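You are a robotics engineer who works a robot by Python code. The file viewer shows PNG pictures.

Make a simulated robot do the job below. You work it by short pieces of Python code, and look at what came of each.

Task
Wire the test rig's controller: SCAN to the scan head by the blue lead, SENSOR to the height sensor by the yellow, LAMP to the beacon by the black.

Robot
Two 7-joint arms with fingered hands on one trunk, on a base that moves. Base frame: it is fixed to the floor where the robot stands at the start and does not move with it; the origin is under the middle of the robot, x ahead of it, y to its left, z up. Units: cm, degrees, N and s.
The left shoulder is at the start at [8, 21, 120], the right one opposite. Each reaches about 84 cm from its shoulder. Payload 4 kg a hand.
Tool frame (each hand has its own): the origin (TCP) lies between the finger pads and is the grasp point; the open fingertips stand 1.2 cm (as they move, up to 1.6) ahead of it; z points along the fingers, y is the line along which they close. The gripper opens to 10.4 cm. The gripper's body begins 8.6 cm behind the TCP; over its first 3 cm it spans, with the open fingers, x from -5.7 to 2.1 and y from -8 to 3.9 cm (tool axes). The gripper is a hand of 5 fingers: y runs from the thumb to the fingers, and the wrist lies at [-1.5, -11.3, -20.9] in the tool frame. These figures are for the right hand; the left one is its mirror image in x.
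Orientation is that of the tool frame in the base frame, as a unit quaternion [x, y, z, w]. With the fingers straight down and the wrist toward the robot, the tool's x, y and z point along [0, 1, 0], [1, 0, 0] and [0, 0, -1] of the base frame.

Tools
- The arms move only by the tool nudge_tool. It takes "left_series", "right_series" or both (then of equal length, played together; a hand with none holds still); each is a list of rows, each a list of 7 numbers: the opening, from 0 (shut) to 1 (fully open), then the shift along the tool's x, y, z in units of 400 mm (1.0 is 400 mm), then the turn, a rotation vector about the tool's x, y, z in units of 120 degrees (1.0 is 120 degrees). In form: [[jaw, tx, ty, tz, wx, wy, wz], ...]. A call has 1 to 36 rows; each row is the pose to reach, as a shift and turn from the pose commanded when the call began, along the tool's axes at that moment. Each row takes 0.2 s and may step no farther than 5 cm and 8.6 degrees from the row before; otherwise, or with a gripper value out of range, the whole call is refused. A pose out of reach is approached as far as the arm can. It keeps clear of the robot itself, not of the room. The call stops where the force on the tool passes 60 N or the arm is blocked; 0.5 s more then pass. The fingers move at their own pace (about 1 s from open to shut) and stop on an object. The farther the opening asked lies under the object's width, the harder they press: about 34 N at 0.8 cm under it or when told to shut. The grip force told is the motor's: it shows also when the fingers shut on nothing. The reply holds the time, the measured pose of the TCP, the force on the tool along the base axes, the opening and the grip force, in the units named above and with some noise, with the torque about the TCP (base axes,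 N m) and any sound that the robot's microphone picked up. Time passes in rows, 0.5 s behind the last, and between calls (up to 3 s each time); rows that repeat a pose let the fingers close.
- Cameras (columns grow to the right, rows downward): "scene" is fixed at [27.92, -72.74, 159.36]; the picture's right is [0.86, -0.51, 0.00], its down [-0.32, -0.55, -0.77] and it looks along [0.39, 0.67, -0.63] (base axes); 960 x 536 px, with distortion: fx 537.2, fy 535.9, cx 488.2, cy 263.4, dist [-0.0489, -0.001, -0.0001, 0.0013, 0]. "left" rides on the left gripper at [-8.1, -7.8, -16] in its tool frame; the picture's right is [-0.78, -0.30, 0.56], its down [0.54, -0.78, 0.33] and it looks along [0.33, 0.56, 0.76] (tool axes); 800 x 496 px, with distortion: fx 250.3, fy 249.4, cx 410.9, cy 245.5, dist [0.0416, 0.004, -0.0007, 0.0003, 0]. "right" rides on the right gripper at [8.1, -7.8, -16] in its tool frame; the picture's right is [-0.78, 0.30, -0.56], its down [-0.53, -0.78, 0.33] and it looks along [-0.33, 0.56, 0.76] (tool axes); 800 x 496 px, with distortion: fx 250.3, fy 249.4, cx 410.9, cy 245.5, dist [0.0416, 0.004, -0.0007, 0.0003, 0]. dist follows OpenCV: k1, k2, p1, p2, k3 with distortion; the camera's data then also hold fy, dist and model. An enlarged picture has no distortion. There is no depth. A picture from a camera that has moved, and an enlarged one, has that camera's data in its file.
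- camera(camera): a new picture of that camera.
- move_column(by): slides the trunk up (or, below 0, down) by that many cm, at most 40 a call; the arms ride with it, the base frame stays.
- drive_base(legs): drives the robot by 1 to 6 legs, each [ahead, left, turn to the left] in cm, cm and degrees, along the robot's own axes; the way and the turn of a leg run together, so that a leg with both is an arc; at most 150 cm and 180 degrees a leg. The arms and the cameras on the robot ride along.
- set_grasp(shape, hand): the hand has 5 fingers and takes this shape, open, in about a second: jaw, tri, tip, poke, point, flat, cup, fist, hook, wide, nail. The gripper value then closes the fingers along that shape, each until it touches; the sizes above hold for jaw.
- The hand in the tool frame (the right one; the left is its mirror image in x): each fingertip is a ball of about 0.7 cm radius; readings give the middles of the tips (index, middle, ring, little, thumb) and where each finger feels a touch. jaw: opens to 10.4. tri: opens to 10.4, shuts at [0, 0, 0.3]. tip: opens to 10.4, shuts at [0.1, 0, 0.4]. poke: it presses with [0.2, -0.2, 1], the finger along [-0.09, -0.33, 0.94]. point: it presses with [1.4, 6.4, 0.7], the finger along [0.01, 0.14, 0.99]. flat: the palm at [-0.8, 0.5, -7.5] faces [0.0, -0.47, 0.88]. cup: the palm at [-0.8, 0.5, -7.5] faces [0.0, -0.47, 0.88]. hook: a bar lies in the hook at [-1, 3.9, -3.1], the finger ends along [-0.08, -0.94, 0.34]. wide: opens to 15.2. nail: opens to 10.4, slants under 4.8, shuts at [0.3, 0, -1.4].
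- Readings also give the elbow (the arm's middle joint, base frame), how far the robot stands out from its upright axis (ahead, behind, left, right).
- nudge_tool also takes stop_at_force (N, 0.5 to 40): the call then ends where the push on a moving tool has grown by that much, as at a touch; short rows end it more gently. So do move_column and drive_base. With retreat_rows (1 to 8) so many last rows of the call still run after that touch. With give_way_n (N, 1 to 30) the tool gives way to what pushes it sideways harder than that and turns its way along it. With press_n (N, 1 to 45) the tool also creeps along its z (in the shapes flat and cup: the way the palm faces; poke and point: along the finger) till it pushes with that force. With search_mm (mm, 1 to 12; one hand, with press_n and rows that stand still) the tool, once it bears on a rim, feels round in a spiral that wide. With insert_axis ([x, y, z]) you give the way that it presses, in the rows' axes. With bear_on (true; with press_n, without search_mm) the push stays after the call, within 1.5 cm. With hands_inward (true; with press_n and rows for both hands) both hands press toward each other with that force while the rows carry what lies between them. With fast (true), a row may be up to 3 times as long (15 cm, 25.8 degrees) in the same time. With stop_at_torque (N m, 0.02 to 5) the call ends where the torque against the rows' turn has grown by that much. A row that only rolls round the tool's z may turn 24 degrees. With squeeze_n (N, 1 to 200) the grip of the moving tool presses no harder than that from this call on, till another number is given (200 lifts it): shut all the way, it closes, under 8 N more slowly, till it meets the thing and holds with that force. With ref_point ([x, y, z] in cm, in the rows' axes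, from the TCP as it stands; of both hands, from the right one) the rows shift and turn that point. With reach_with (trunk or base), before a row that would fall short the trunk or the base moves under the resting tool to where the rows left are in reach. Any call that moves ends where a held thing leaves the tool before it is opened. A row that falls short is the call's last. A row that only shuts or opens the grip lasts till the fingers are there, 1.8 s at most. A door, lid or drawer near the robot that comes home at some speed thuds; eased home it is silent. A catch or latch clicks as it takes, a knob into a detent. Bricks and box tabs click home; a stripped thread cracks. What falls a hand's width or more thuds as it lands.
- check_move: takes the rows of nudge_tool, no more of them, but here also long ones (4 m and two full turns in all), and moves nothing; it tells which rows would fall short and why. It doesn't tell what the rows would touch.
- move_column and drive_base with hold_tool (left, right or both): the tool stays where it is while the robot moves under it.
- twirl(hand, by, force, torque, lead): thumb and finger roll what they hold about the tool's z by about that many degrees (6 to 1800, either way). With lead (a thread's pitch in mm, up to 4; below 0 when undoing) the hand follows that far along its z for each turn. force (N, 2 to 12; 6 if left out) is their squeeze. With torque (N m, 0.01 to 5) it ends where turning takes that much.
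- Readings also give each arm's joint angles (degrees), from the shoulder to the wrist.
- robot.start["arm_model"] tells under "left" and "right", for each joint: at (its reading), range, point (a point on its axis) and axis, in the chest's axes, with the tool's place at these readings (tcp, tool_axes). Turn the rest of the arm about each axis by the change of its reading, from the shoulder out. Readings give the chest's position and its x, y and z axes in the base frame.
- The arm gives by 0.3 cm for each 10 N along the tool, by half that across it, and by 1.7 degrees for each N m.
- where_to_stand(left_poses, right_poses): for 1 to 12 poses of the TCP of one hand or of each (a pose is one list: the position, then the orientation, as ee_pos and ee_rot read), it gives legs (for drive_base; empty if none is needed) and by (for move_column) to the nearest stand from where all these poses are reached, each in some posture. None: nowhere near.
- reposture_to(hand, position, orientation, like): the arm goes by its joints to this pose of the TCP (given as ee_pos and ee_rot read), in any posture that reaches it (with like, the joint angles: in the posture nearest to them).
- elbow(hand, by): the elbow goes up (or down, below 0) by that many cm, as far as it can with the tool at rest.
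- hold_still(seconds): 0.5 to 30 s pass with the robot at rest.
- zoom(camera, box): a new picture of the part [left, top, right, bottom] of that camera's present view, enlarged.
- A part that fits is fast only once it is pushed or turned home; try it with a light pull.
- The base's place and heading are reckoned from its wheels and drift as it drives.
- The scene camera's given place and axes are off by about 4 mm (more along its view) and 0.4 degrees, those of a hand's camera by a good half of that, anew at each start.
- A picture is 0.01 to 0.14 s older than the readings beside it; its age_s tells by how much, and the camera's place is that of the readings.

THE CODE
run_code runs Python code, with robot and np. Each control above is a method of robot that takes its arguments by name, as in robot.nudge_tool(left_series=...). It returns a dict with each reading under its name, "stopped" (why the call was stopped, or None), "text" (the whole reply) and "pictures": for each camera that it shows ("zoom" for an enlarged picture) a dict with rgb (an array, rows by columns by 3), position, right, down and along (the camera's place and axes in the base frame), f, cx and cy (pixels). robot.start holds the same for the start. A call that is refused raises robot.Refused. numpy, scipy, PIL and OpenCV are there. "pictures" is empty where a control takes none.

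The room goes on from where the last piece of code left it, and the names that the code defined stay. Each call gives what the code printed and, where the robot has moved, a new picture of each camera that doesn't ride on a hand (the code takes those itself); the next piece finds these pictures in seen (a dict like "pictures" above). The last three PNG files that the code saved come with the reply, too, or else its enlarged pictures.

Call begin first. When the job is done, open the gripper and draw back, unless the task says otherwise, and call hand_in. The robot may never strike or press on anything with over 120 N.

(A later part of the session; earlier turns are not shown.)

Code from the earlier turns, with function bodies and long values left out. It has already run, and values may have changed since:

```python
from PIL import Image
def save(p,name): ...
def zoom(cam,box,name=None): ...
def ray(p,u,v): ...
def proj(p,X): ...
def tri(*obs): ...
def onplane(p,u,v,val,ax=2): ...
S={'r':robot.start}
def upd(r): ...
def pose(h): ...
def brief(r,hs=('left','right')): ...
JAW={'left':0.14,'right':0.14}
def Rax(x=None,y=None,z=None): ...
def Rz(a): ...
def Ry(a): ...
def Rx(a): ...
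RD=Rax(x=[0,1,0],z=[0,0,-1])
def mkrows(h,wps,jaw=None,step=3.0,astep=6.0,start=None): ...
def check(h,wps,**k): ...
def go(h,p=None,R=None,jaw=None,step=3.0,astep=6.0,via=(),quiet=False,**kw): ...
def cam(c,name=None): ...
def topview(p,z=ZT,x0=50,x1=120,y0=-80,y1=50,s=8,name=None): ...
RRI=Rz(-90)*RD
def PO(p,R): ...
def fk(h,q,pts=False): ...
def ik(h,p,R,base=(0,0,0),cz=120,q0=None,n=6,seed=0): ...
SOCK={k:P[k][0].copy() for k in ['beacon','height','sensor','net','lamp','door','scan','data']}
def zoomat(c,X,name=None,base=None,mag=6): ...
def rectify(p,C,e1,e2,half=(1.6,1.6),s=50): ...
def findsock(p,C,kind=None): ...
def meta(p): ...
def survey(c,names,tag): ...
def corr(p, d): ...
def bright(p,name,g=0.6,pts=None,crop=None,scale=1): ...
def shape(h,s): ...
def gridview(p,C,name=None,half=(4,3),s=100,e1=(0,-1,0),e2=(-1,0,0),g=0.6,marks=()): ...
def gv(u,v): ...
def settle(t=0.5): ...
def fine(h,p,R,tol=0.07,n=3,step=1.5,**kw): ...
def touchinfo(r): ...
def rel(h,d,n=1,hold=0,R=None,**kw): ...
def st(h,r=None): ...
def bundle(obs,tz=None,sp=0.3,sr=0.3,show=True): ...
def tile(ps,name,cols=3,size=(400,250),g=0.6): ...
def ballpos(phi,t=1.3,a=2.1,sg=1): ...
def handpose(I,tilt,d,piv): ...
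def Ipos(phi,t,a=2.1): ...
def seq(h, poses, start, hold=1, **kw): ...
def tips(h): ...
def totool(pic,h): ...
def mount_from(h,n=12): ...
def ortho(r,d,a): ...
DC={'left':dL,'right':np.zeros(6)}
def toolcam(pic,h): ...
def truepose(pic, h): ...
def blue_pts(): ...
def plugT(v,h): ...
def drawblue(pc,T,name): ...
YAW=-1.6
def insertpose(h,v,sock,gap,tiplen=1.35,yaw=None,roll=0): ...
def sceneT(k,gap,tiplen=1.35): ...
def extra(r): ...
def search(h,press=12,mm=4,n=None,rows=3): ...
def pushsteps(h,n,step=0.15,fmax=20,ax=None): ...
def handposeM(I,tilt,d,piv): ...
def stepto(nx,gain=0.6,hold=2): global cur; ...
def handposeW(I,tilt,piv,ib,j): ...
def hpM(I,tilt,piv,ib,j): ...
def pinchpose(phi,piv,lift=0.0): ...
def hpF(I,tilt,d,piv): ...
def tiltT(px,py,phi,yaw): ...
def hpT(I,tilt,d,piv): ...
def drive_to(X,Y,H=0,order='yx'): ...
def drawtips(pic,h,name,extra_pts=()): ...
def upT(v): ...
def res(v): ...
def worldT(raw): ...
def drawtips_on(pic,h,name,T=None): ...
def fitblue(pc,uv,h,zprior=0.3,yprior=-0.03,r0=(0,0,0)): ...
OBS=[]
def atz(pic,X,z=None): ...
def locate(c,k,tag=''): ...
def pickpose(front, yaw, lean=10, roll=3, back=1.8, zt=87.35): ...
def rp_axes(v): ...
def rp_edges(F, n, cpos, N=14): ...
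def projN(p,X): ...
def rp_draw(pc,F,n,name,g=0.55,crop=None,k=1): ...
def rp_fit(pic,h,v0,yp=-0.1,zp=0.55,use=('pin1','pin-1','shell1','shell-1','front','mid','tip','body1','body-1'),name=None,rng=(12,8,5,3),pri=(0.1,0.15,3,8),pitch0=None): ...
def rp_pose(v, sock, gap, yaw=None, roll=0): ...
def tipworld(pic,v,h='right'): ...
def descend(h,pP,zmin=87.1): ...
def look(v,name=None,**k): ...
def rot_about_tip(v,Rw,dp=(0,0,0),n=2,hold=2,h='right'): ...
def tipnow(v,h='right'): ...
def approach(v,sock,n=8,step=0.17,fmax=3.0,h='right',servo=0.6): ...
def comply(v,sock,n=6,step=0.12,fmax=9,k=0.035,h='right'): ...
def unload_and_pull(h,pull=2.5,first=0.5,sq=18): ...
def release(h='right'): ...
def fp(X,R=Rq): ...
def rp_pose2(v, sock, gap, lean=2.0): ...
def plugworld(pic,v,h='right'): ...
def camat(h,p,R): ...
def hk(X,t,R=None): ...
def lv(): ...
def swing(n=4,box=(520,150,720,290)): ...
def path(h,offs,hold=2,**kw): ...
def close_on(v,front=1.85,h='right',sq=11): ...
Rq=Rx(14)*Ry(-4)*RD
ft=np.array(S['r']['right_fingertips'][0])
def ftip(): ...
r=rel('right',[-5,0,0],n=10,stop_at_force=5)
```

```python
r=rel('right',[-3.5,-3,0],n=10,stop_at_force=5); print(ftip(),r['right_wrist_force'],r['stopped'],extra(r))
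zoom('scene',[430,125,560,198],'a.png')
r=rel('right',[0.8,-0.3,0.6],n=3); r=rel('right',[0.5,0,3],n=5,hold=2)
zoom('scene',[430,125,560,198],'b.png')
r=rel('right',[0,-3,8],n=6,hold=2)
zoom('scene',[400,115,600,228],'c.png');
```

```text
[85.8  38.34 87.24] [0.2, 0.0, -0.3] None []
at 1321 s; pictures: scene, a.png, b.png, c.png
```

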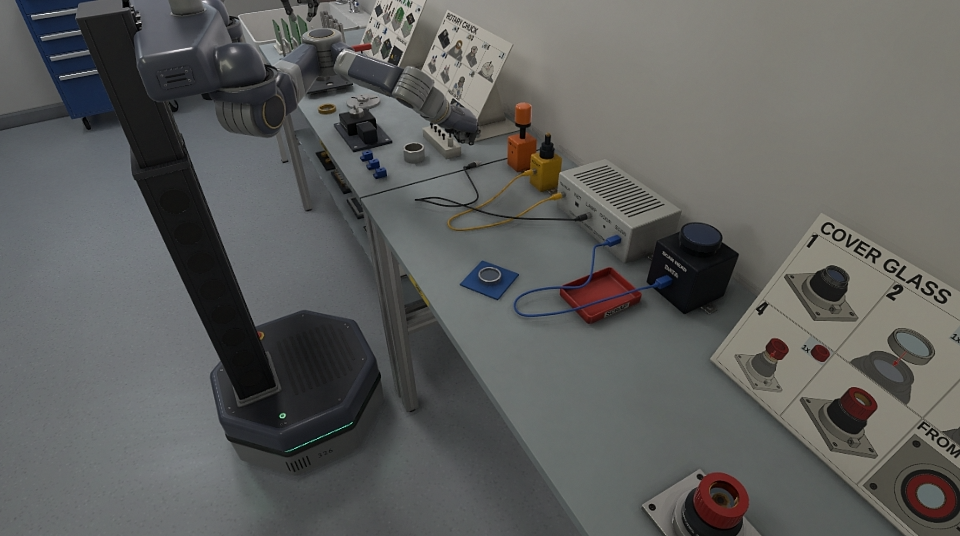

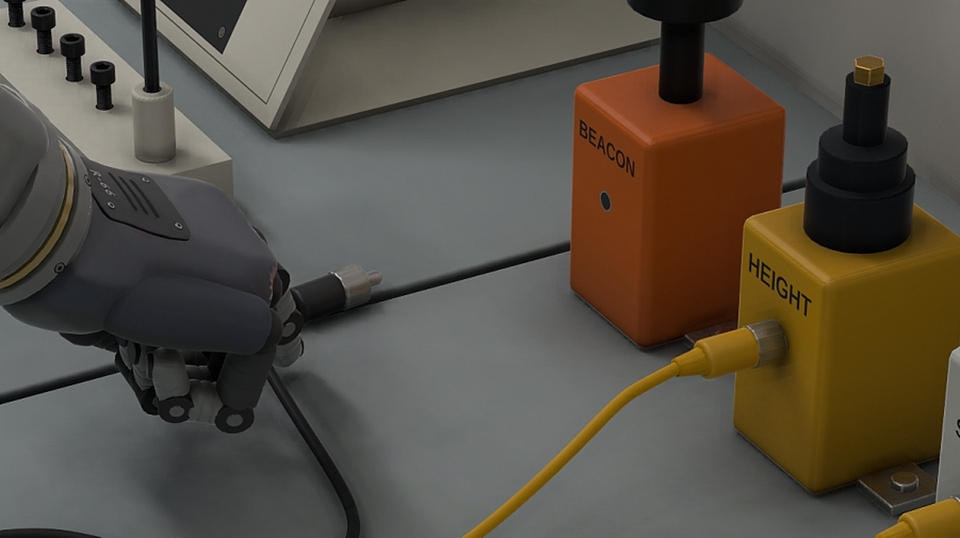

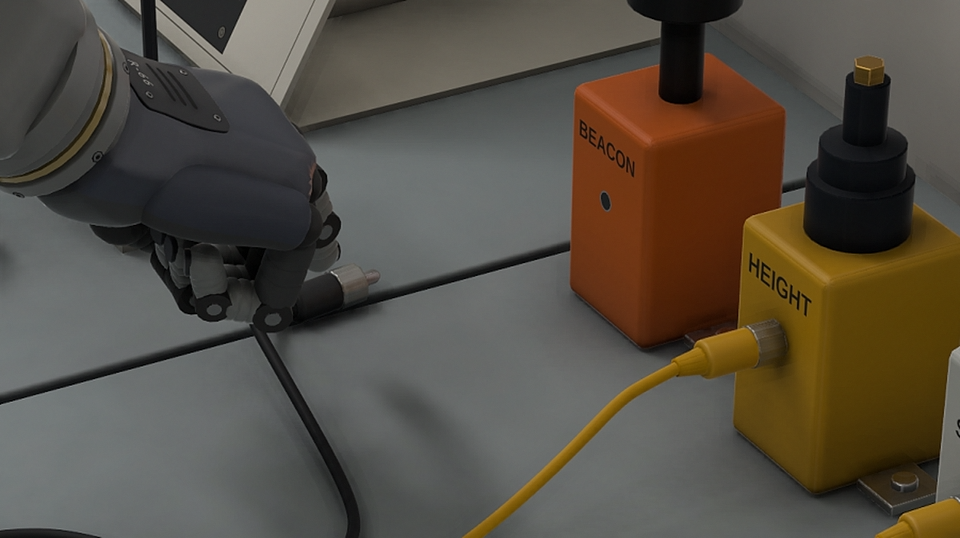

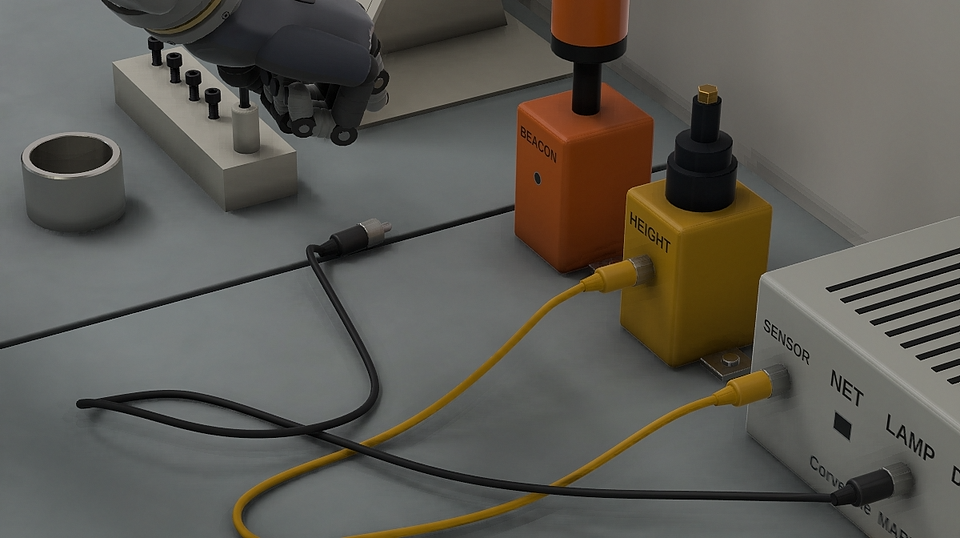

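```python
Rq=Rx(4)*Ry(-4)*RD
r=go('right',fp([88,36,96],Rq),Rq,step=1.5,quiet=True); settle()
pA=cam('right','a.png'); pz=zoomat('right',[89,41.5,86.7],None,base=pA,mag=4); gridview(corr(pz,DC['right']),[89,42,86.7],'b.png',half=(6,5),s=80);
```

```text
at 1322 s; pictures: scene, a.png, b.png
```

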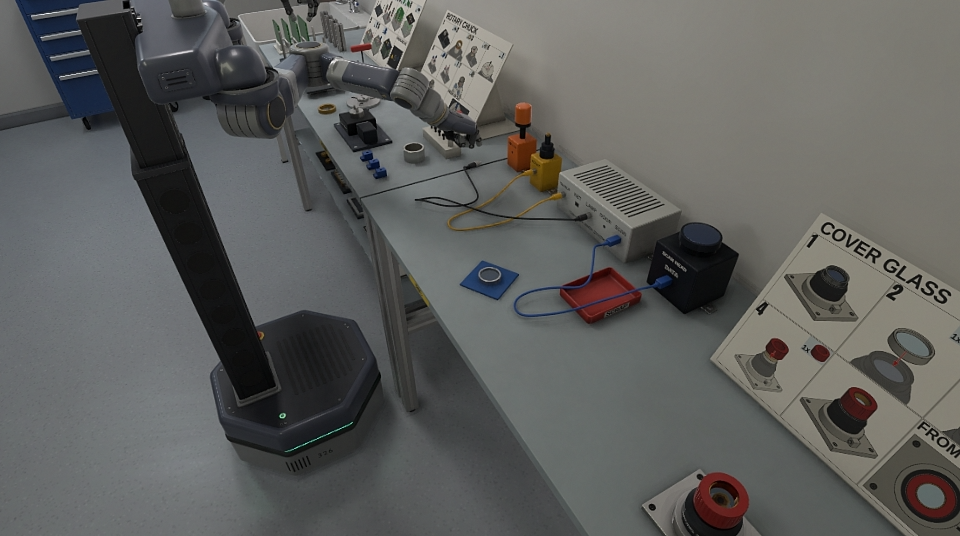

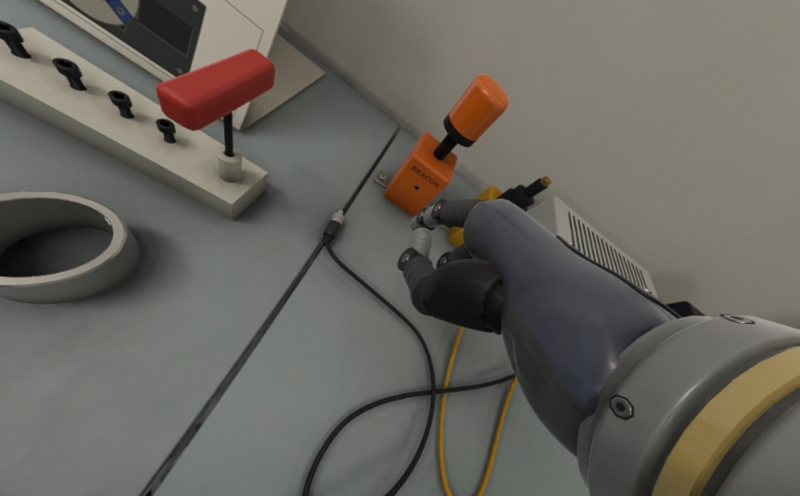

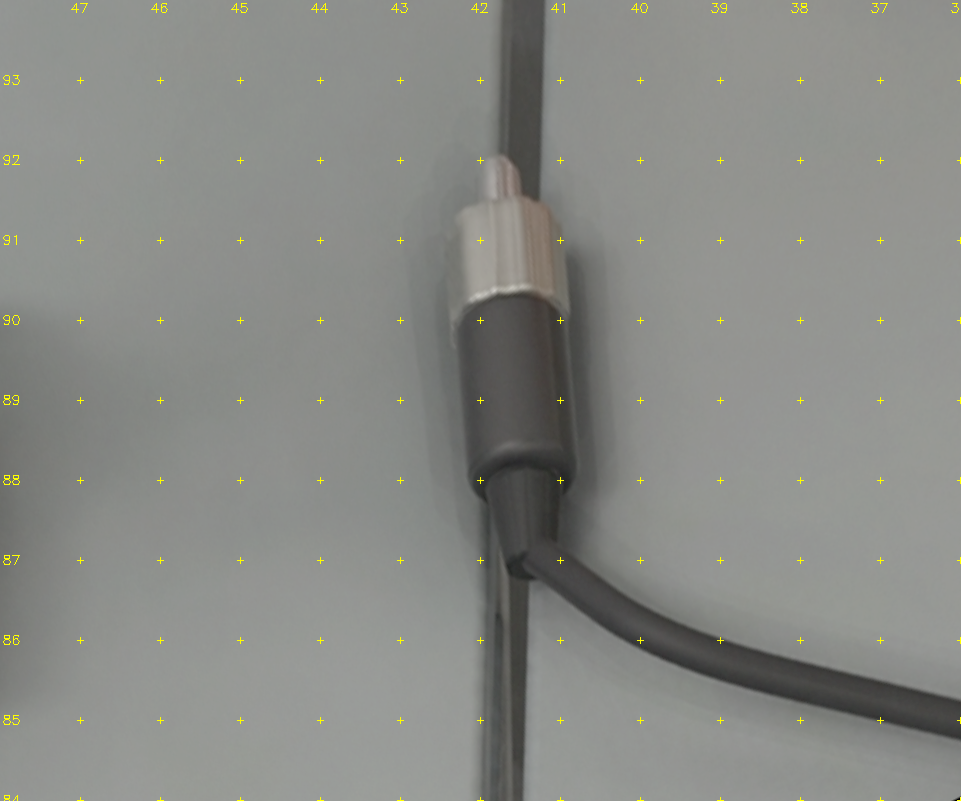

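```python
import inspect
r=settle(); brief(r,('right',)); print(r['right_fingertips'])
b=cam('right'); Image.fromarray(bright(b['rgb']) if False else b['rgb']).save('a.png')
s=cam('scene'); z=zoomat('scene',[90,41,88],'b.png',base=s,mag=4)
l=cam('left'); Image.fromarray(l['rgb']).save('c.png')
print(Rq.as_quat(), ft, SOCK)
```

```text
t=1322.7 stopped=None
 right p=[81.57, 34.56, 95.31] q=[0.708, 0.705, 0.049, -0.001] F=[-0.6, 0.5, 0.4] M=[-0.01, 0.05, -0.02] w=9.6 g=0.0
[[1.29, 6.23, -0.02], [-0.97, -0.72, -5.76], [-2.45, -1.0, -6.28], [-3.75, -0.9, -6.75], [1.8, 3.04, -2.74]]
[0.70710678 0.7053843  0.04932528 0.        ] [1.5  6.38 0.08] {'beacon': array([97.85, 35.9 , 91.07]), 'height': array([97.56987906, 24.62816964, 91.09323979]), 'sensor': array([97.23871025, 11.98638946, 91.06271755]), 'net': array([96.99,  6.9 , 91.22]), 'lamp': array([97.05,  1.87, 91.05]), 'door': array([96.8917661 , -3.09748675, 91.07      ]), 'scan': array([96.96837454, -7.42117641, 91.22148923]), 'data': array([ 96.37, -22.32,  91.22])}
at 1323 s; pictures: scene, a.png, b.png, c.png
```

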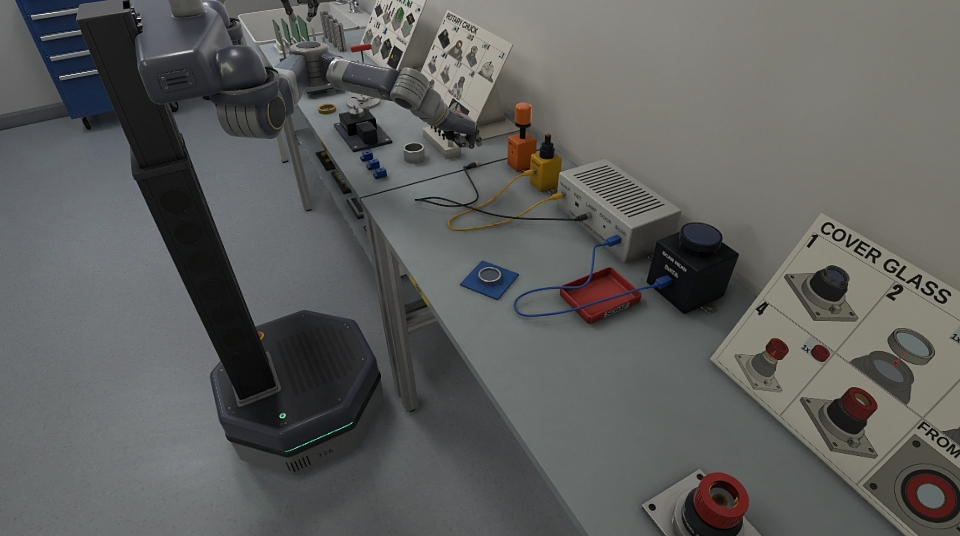

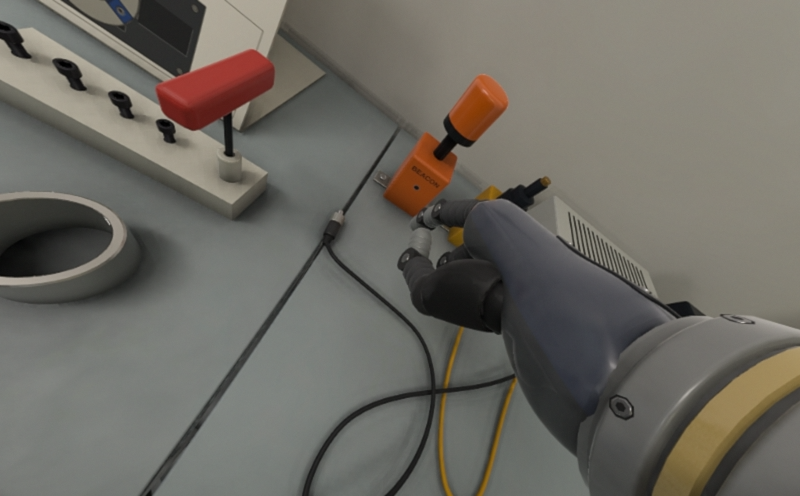

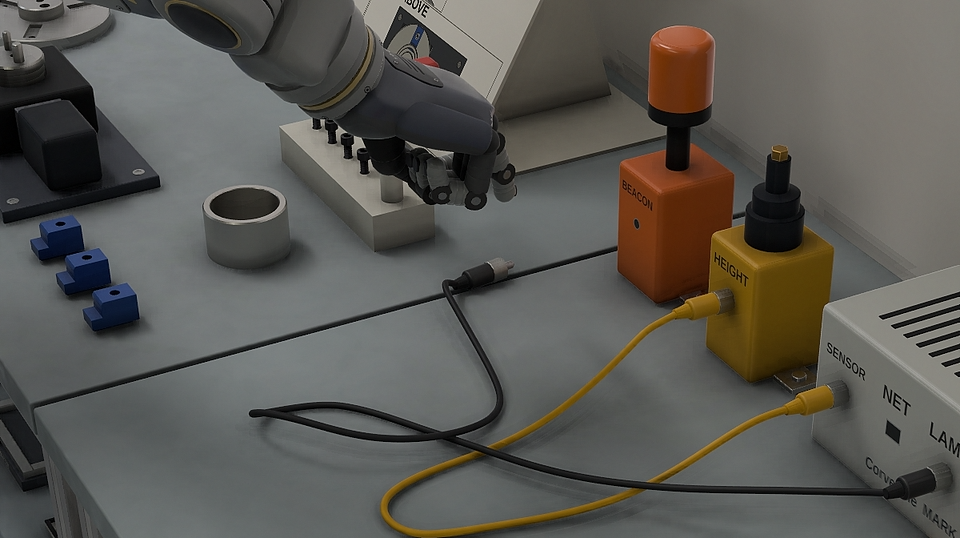

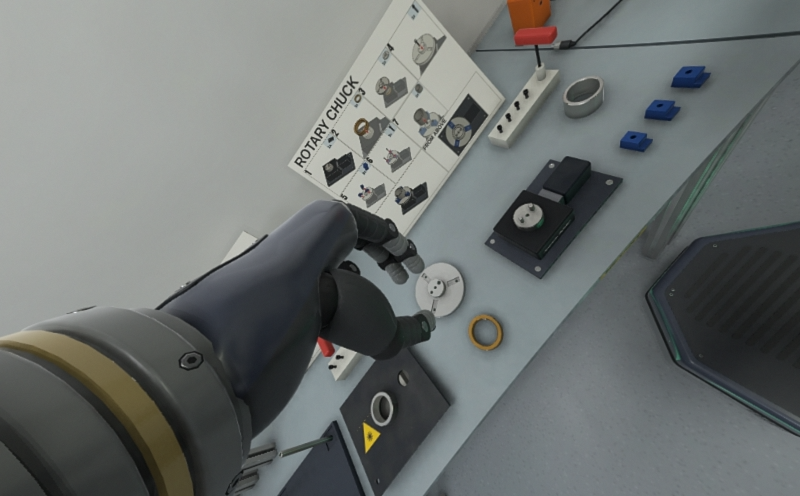

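```python
go('right',fp([88.5,43.9,93],Rq),Rq,step=2.0,stop_at_force=6)
go('right',fp([88.5,43.9,89],Rq),Rq,step=1.0,stop_at_force=4)
r=settle(); print(ftip() if callable(ftip) else ftip)
b=cam('right'); Image.fromarray(b['rgb']).save('a.png')
z=zoomat('right',[89,42,86.8],base=b,mag=4)
gridview(corr(z,DC['right']),[89.5,41.5,86.78],'b.png',half=(5,4),s=80)
z=zoomat('scene',[90,43,90],'c.png',mag=5)
```

```text
t=1326.4 stopped=None
 right p=[81.98, 42.26, 92.49] q=[0.708, 0.705, 0.049, -0.001] F=[0.2, 0.2, -0.1] M=[-0.06, -0.01, -0.03] w=9.6 g=0.1
t=1328.4 stopped=None
 right p=[82.28, 42.57, 88.66] q=[0.705, 0.707, 0.048, -0.001] F=[0.4, 0.5, -0.5] M=[-0.01, -0.02, -0.02] w=9.6 g=0.0
[88.64 44.09 89.13]
at 1329 s; pictures: scene, a.png, b.png, c.png
```

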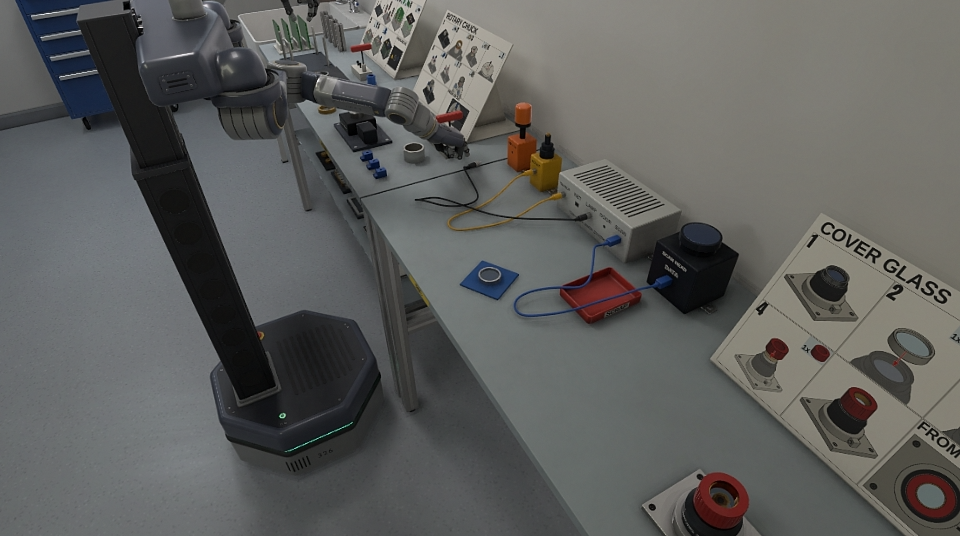

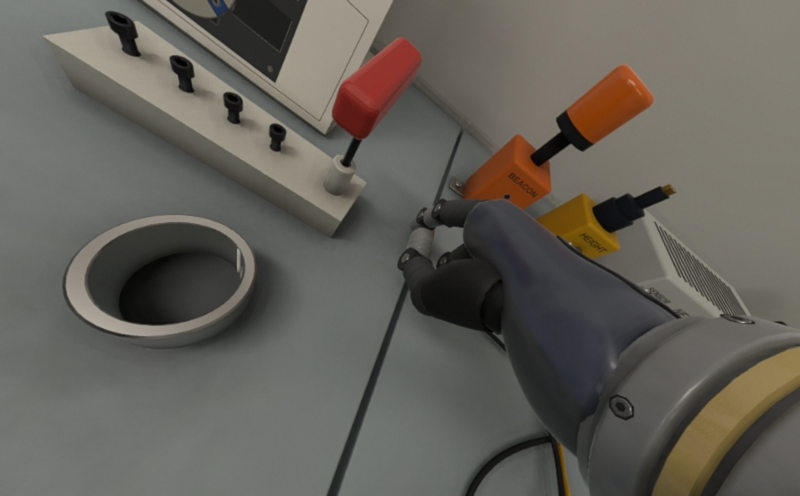

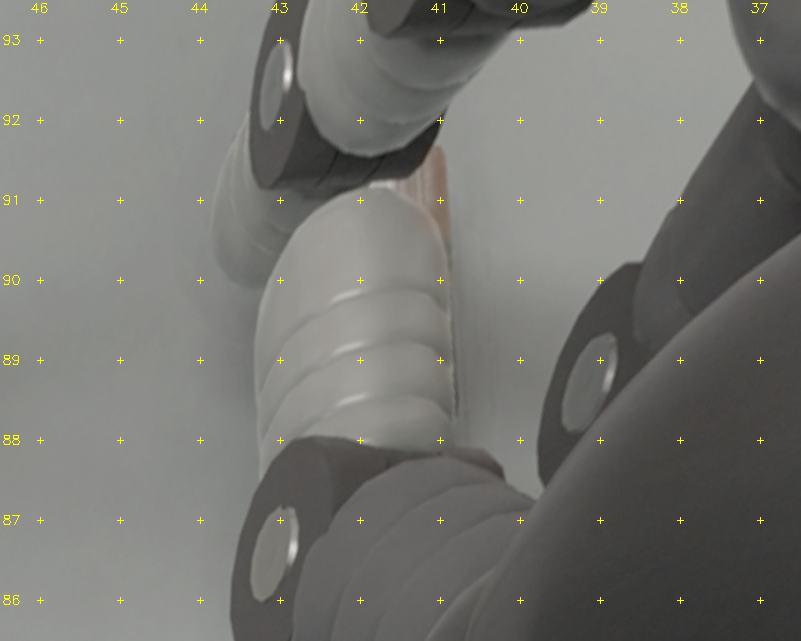

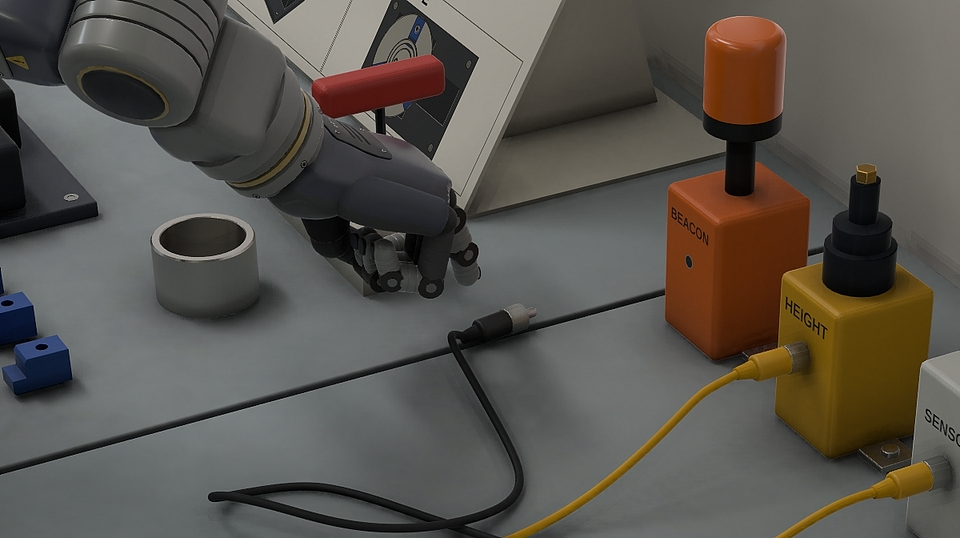

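```python
go('right',fp([88.7,43.9,87.15],Rq),Rq,step=0.7,stop_at_force=3)
r=settle(); print(ftip(), r['right_mean force'])
for y in (42.6,41.8,41.0):
    go('right',fp([88.7,y,87.1],Rq),Rq,step=0.4,stop_at_force=4,quiet=True)
    r=settle(); print(ftip(), r['right_mean force'], r.get('right_touch'))
z=zoomat('scene',[90,41,88],'c.png',mag=6)
gridview(z,[89.5,40.5,86.78],'b.png',half=(5,5),s=70)
```

```text
t=1330.1 stopped=None
 right p=[82.35, 42.41, 86.56] q=[0.708, 0.705, 0.051, 0.001] F=[-0.9, 0.5, -1.4] M=[0.0, -0.03, -0.02] w=9.6 g=0.1
[88.73 43.88 87.08] [-0.1, 0.03, 0.45]
[88.61 42.56 87.31] [-0.08, 0.23, 0.84] [[0.97, 6.26, 0.27], None, None, None, None]
[88.71 41.87 86.94] [-0.15, -0.21, -0.01] None
[88.76 40.97 87.15] [-0.31, 0.09, -0.08] None
at 1335 s; pictures: scene, c.png, b.png
```

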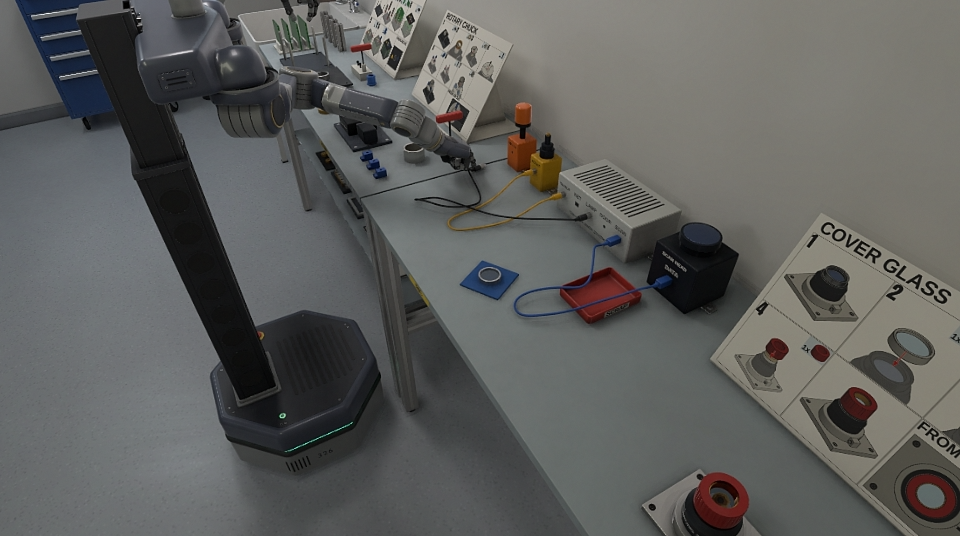

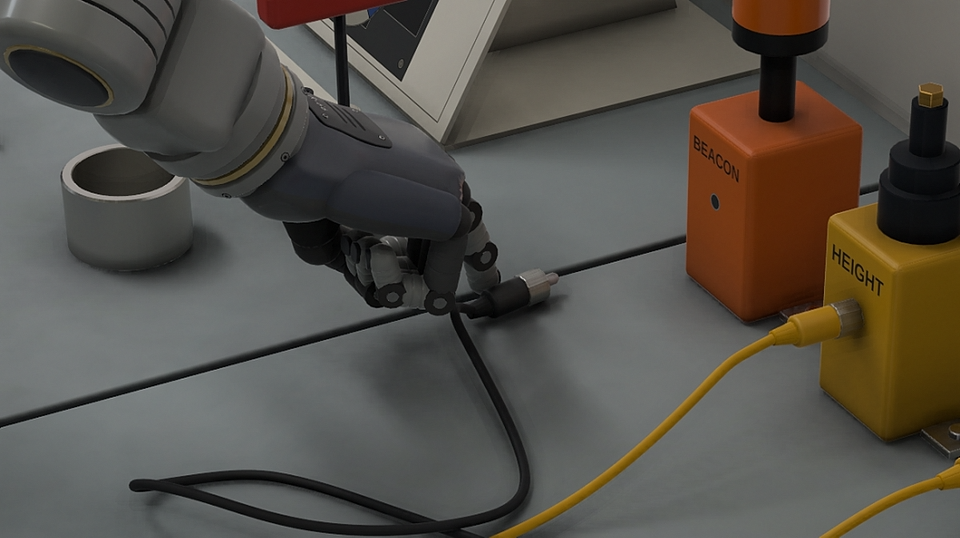

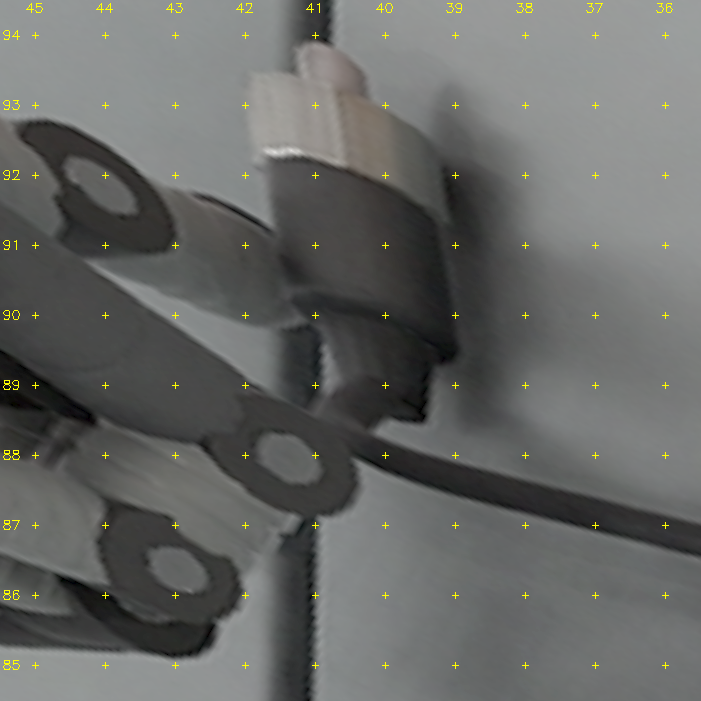

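```python
for y in (40.2,39.4,38.6):
    go('right',fp([88.2,y,87.05],Rq),Rq,step=0.4,stop_at_force=4,quiet=True)
    r=settle(); print(ftip(), r['right_mean force'], r.get('right_touch'))
z=zoomat('scene',[90,40,88],'c.png',mag=6)
gridview(z,[90.5,39,86.78],'b.png',half=(5,5),s=70)
```

```text
[88.26 40.1  86.95] [0.22, 0.25, 0.14] None
[88.36 39.52 87.24] [-0.02, -0.14, 0.14] None
[88.04 38.58 87.14] [-0.39, -0.17, -0.15] None
at 1340 s; pictures: scene, c.png, b.png
```

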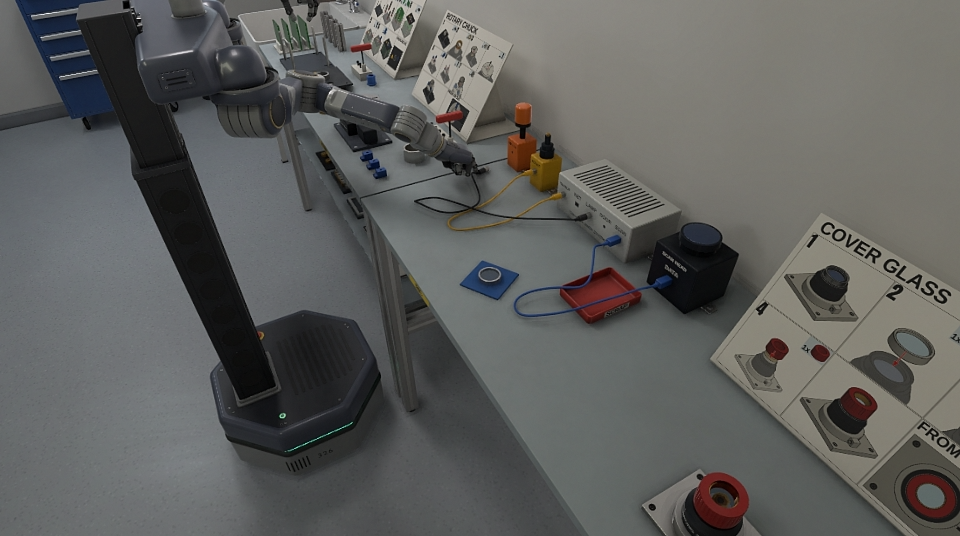

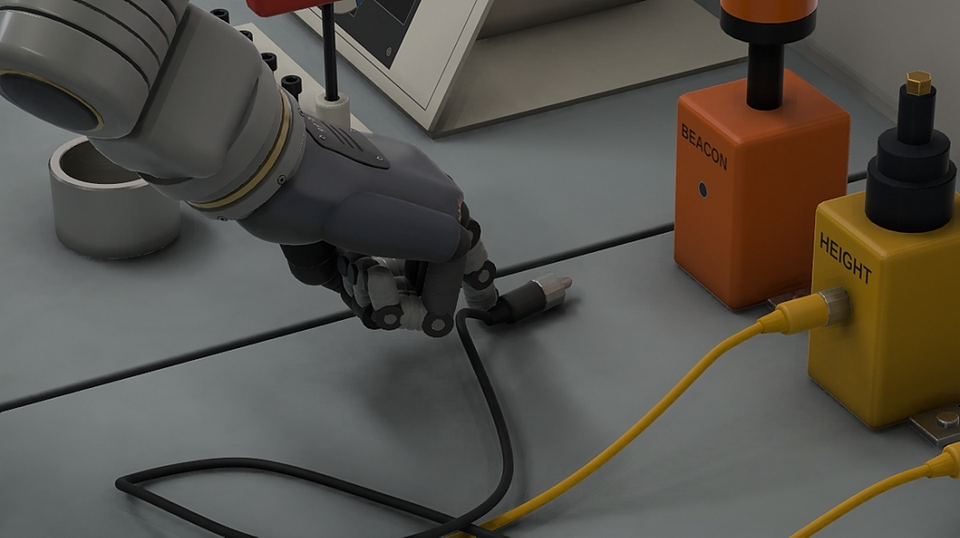

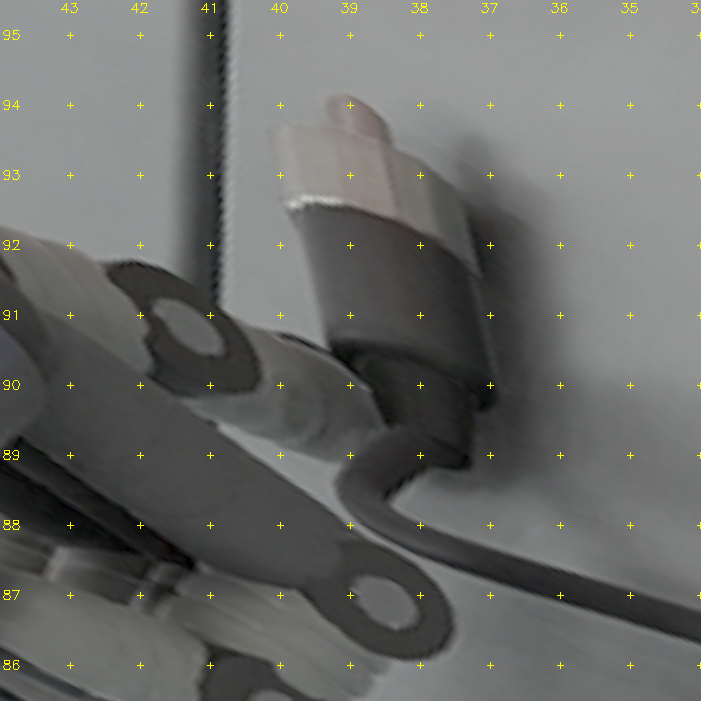

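```python
go('right',fp([88.2,39.8,87.3],Rq),Rq,step=0.6,stop_at_force=4,quiet=True)
go('right',fp([88.0,39.8,92],Rq),Rq,step=1.5,stop_at_force=5,quiet=True)
go('right',fp([87.0,35,99],Rq),Rq,step=2.5,stop_at_force=6)
r=shape('right','tri'); JAW['right']=0.21; r=rel('right',[0,0,0],hold=6); print(r['right_fingertips'])
TL=[]
b=cam('right'); Image.fromarray(b['rgb']).save('a.png')
locate('right','beacon','q1')
z=zoomat('right',[89,38,86.8],base=b,mag=5)
gridview(corr(z,DC['right']),[88.5,37,86.78],'b.png',half=(5,5),s=80)
z=zoomat('scene',[90,36,88],'c.png',mag=6)
```

```text
t=1346.9 stopped=None
 right p=[80.82, 33.3, 98.39] q=[0.707, 0.705, 0.05, 0.002] F=[-0.2, 0.4, 0.3] M=[-0.04, -0.02, -0.01] w=0.02 g=0.1
[[0.93, 5.88, 0.27], [-0.89, 5.44, 0.48], [-2.48, -0.82, -5.72], [-3.64, -0.89, -6.18], [0.11, -5.6, 0.29]] 9.46
[[0.77, 1.74, 0.39], [-0.89, 1.8, 0.35], [-2.49, -0.74, -5.57], [-3.62, -0.83, -6.16], [-0.05, -1.93, 0.27]]
beacon on face plane [97.85 35.73 91.16] at z [97.95 35.71 91.07] [0.8  0.78]
at 1351 s; pictures: scene, a.png, b.png, c.png
```

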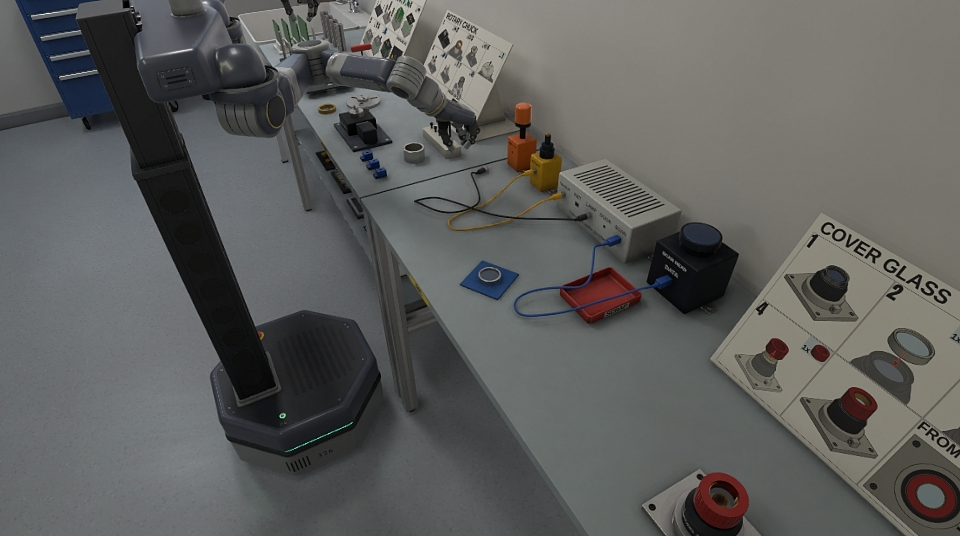

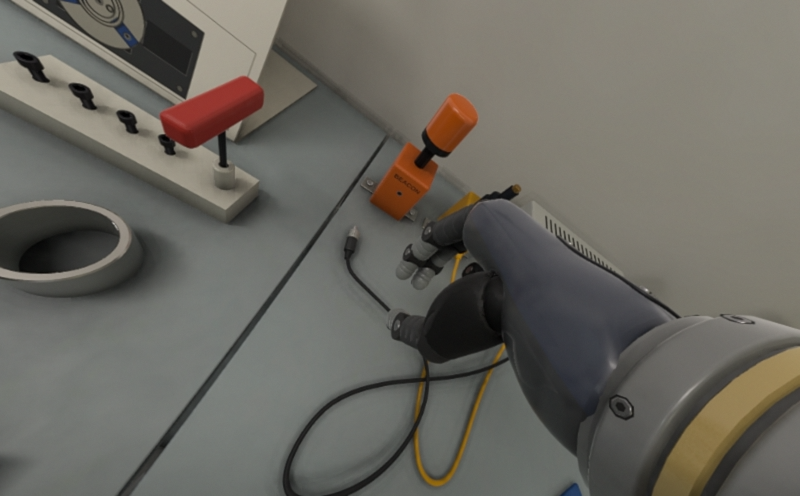

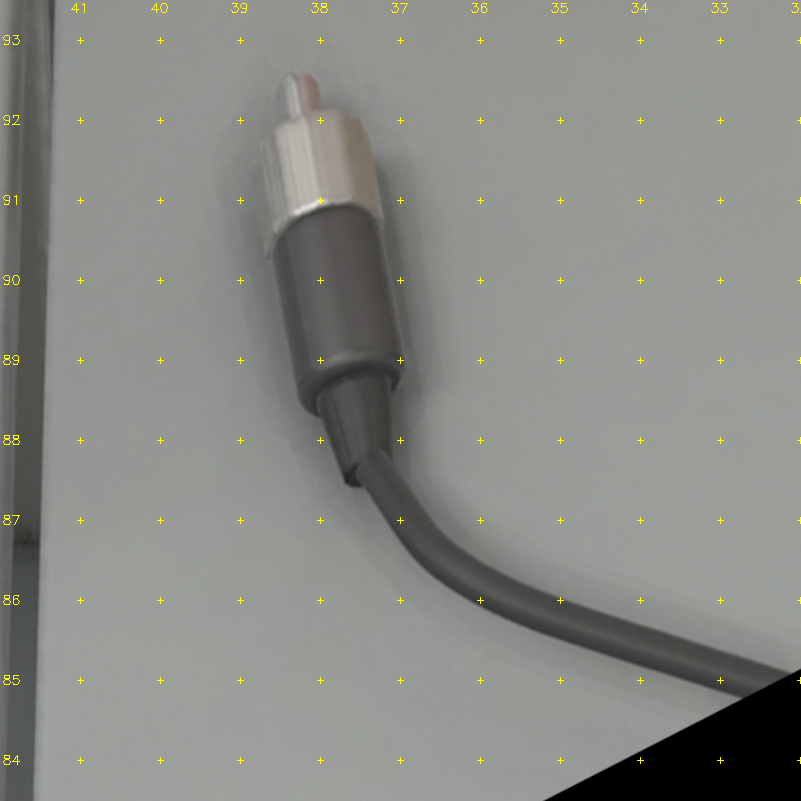

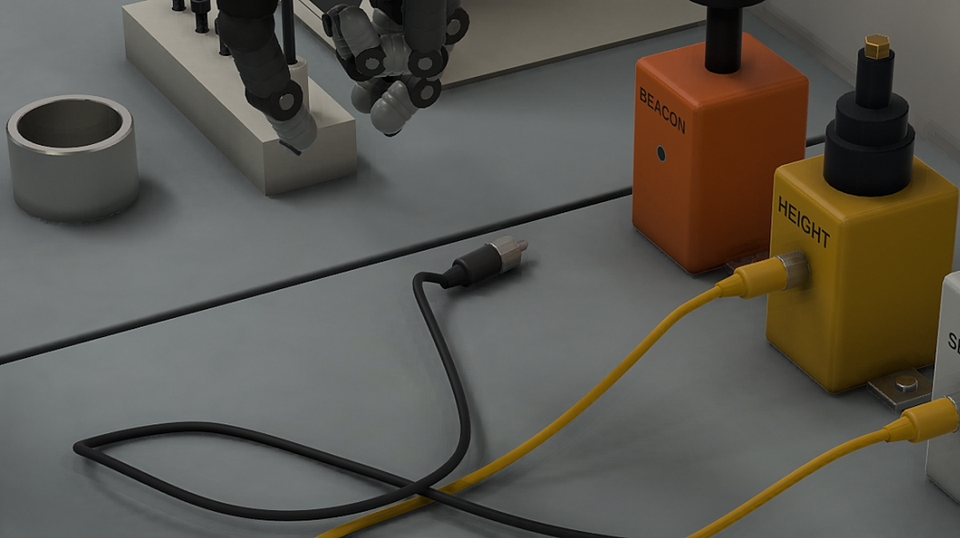

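```python
b=cam('right'); bc=corr(b,DC['right'])
print('board corner',onplane(bc,240,137,86.1), 'base corner',onplane(bc,316,85,86.1),'wall',onplane(bc,385,135,86.1))
pP,RP=pickpose([91.7,38.1],9.5,lean=0.5,roll=0,back=1.85,zt=87.2)
print(pP)
check('right',[(np.array([86,35,98.]),RP),(pP+[0,0,7],RP),(pP,RP)]) if False else None
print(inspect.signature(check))
go('right',[85,35,98.5],RP,step=2.5,astep=6,stop_at_force=8); r=settle(); print(r['right_joints'] if 'right_joints' in r else [k for k in r.keys()])
TL=[]; locate('right','beacon','q2')
b=cam('right'); Image.fromarray(b['rgb']).save('a.png')
```

```text
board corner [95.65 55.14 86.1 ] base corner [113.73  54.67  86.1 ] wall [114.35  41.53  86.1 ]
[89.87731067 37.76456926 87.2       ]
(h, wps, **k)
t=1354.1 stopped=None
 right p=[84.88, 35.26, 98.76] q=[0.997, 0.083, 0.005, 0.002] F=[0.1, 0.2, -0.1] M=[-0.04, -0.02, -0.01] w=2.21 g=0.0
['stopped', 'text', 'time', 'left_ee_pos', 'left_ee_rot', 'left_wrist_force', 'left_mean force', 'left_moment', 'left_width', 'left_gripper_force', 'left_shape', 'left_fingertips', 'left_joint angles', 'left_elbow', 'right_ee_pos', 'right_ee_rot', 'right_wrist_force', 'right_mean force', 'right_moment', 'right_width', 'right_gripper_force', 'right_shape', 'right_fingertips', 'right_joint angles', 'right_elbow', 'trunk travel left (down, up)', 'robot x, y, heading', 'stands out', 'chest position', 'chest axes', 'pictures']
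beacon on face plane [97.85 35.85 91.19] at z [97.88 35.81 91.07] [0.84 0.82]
at 1355 s; pictures: scene, a.png
```

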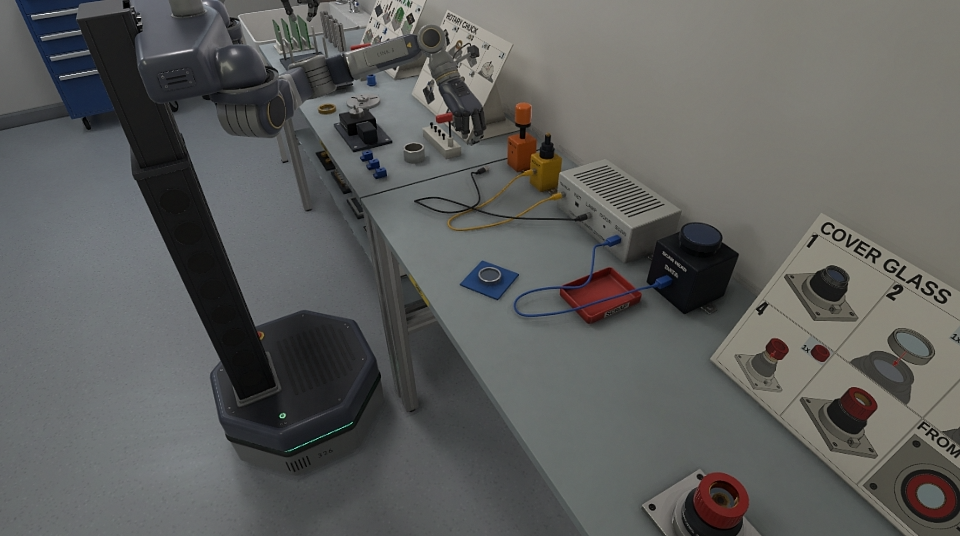

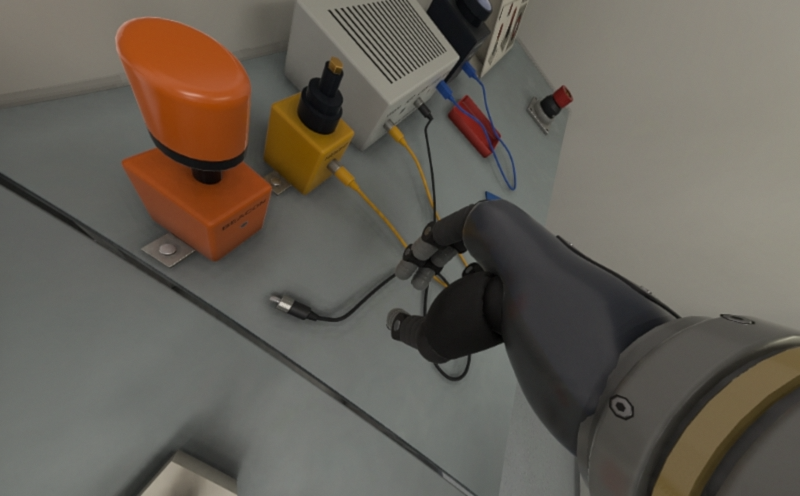

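```python
TL=[]
go('right',[78,33,94],RP,step=2.5,stop_at_force=8); settle(); locate('right','beacon','q3')
go('right',[84,30,93.5],Rz(YAW)*Ry(-2.5)*RRI,step=2.5,stop_at_force=8); settle(); locate('right','beacon','q4')
Image.fromarray(np.hstack(TL)).save('a.png')
obs=[o for o in OBS if o['name']=='beacon' and o['tag'] in('q1','q2','q3','q4')]
X=tri(*[(corr(o['p'],DC['right']),o['uv'][0],o['uv'][1]) for o in obs]); print(X)
print(S['r']['right_joint angles'],S['r']['right_elbow'],S['r']['chest position'])
vt=np.array([1.85,0,0.45,0,0.]); 
pE,RE=rp_pose2(vt,SOCK['beacon'],-1.4,lean=2.5); pE2,RE2=rp_pose2(vt,SOCK['beacon'],-1.4,lean=5.5)
check('right',[(pP+[0,0,7],RP),(pP,RP),(pE,RE),(pE2,RE2)])
```

```text
t=1358.6 stopped=None
 right p=[78.09, 32.88, 94.09] q=[0.996, 0.084, 0.005, 0.002] F=[-0.2, 0.7, 0.8] M=[0.03, -0.06, 0.02] w=2.21 g=0.1
beacon on face plane [97.85 35.92 91.5 ] at z [98.15 35.78 91.07] [0.78 0.76]
t=1362.1 stopped=None
 right p=[83.83, 29.86, 93.57] q=[1.0, -0.018, 0.019, -0.001] F=[0.5, 0.4, -0.1] M=[-0.01, -0.02, 0.04] w=2.21 g=0.0
beacon on face plane [97.85 35.73 91.86] at z [98.12 35.67 91.07] [0.8  0.76]
(array([98.04, 35.73, 91.04]), [0.05, 0.16, 0.12, 0.1])
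[-45.2, 77.3, 77.9, 74.0, -106.8, -80.4, 66.6] [56.22, 56.43, 109.76] [29.1, 55.31, 116.87]
every row is in reach
right fingertips at the last pose, as now bent (base frame): [[97.2, 34.3, 90.9], [95.5, 34.3, 90.8], [93.3, 36.8, 96.5], [92.2, 36.9, 97.0], [96.4, 37.9, 91.0]]
at 1363 s; pictures: scene, a.png
```

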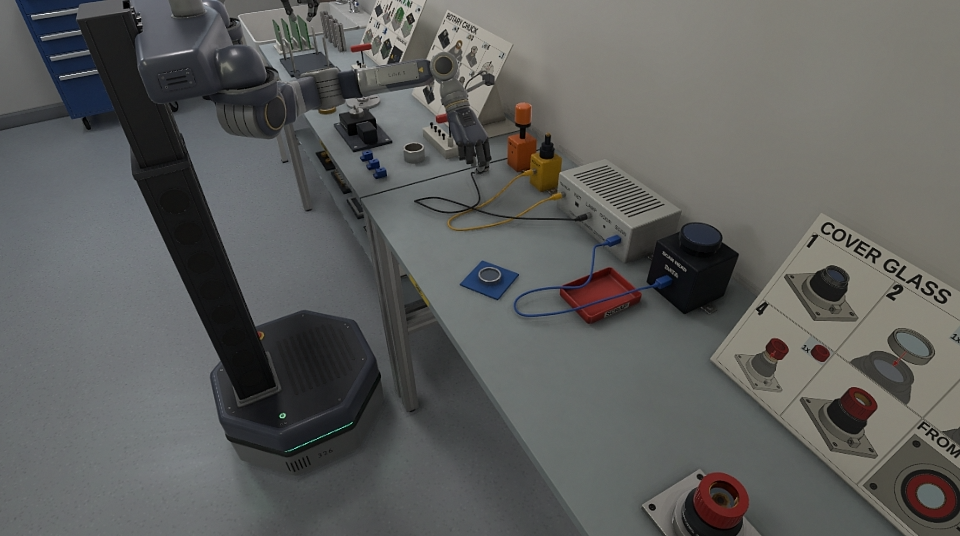

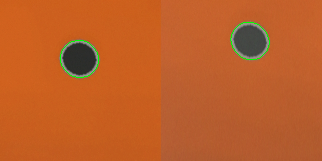

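```python
SOCK['beacon']=np.array([98.05,35.74,91.07])
go('right',pP+[-1,-1,7],RP,step=2.0,stop_at_force=6)
fine('right',pP+[0,0,2.5],RP,stop_at_force=5)
zP=zoom('right',[325,240,458,323])
gridview(corr(zP,DC['right']),[90,37.8,86.78],'a.png',half=(3,3.5),s=110,marks=[[91.7,38.1,86.78],[pP[0],pP[1],86.78]])
z=zoomat('scene',[88,44,95],'c.png',mag=4)
print(S['r']['right_joint angles'],S['r']['right_elbow'],S['r']['chest position'])
```

```text
t=1366.5 stopped=None
 right p=[88.9, 36.81, 94.13] q=[0.996, 0.084, 0.006, 0.0] F=[0.0, 0.2, -0.3] M=[-0.03, 0.04, 0.01] w=2.21 g=0.0
t=1371.5 stopped=None
 right p=[89.95, 37.86, 89.68] q=[0.997, 0.081, 0.003, -0.002] F=[0.1, 0.0, 1.1] M=[-0.02, -0.01, 0.03] w=2.21 g=0.0
[-42.5, 75.9, 77.0, 53.0, -106.1, -80.1, 74.6] [56.91, 55.13, 108.92] [29.2, 55.46, 116.96]
at 1372 s; pictures: scene, a.png, c.png
```

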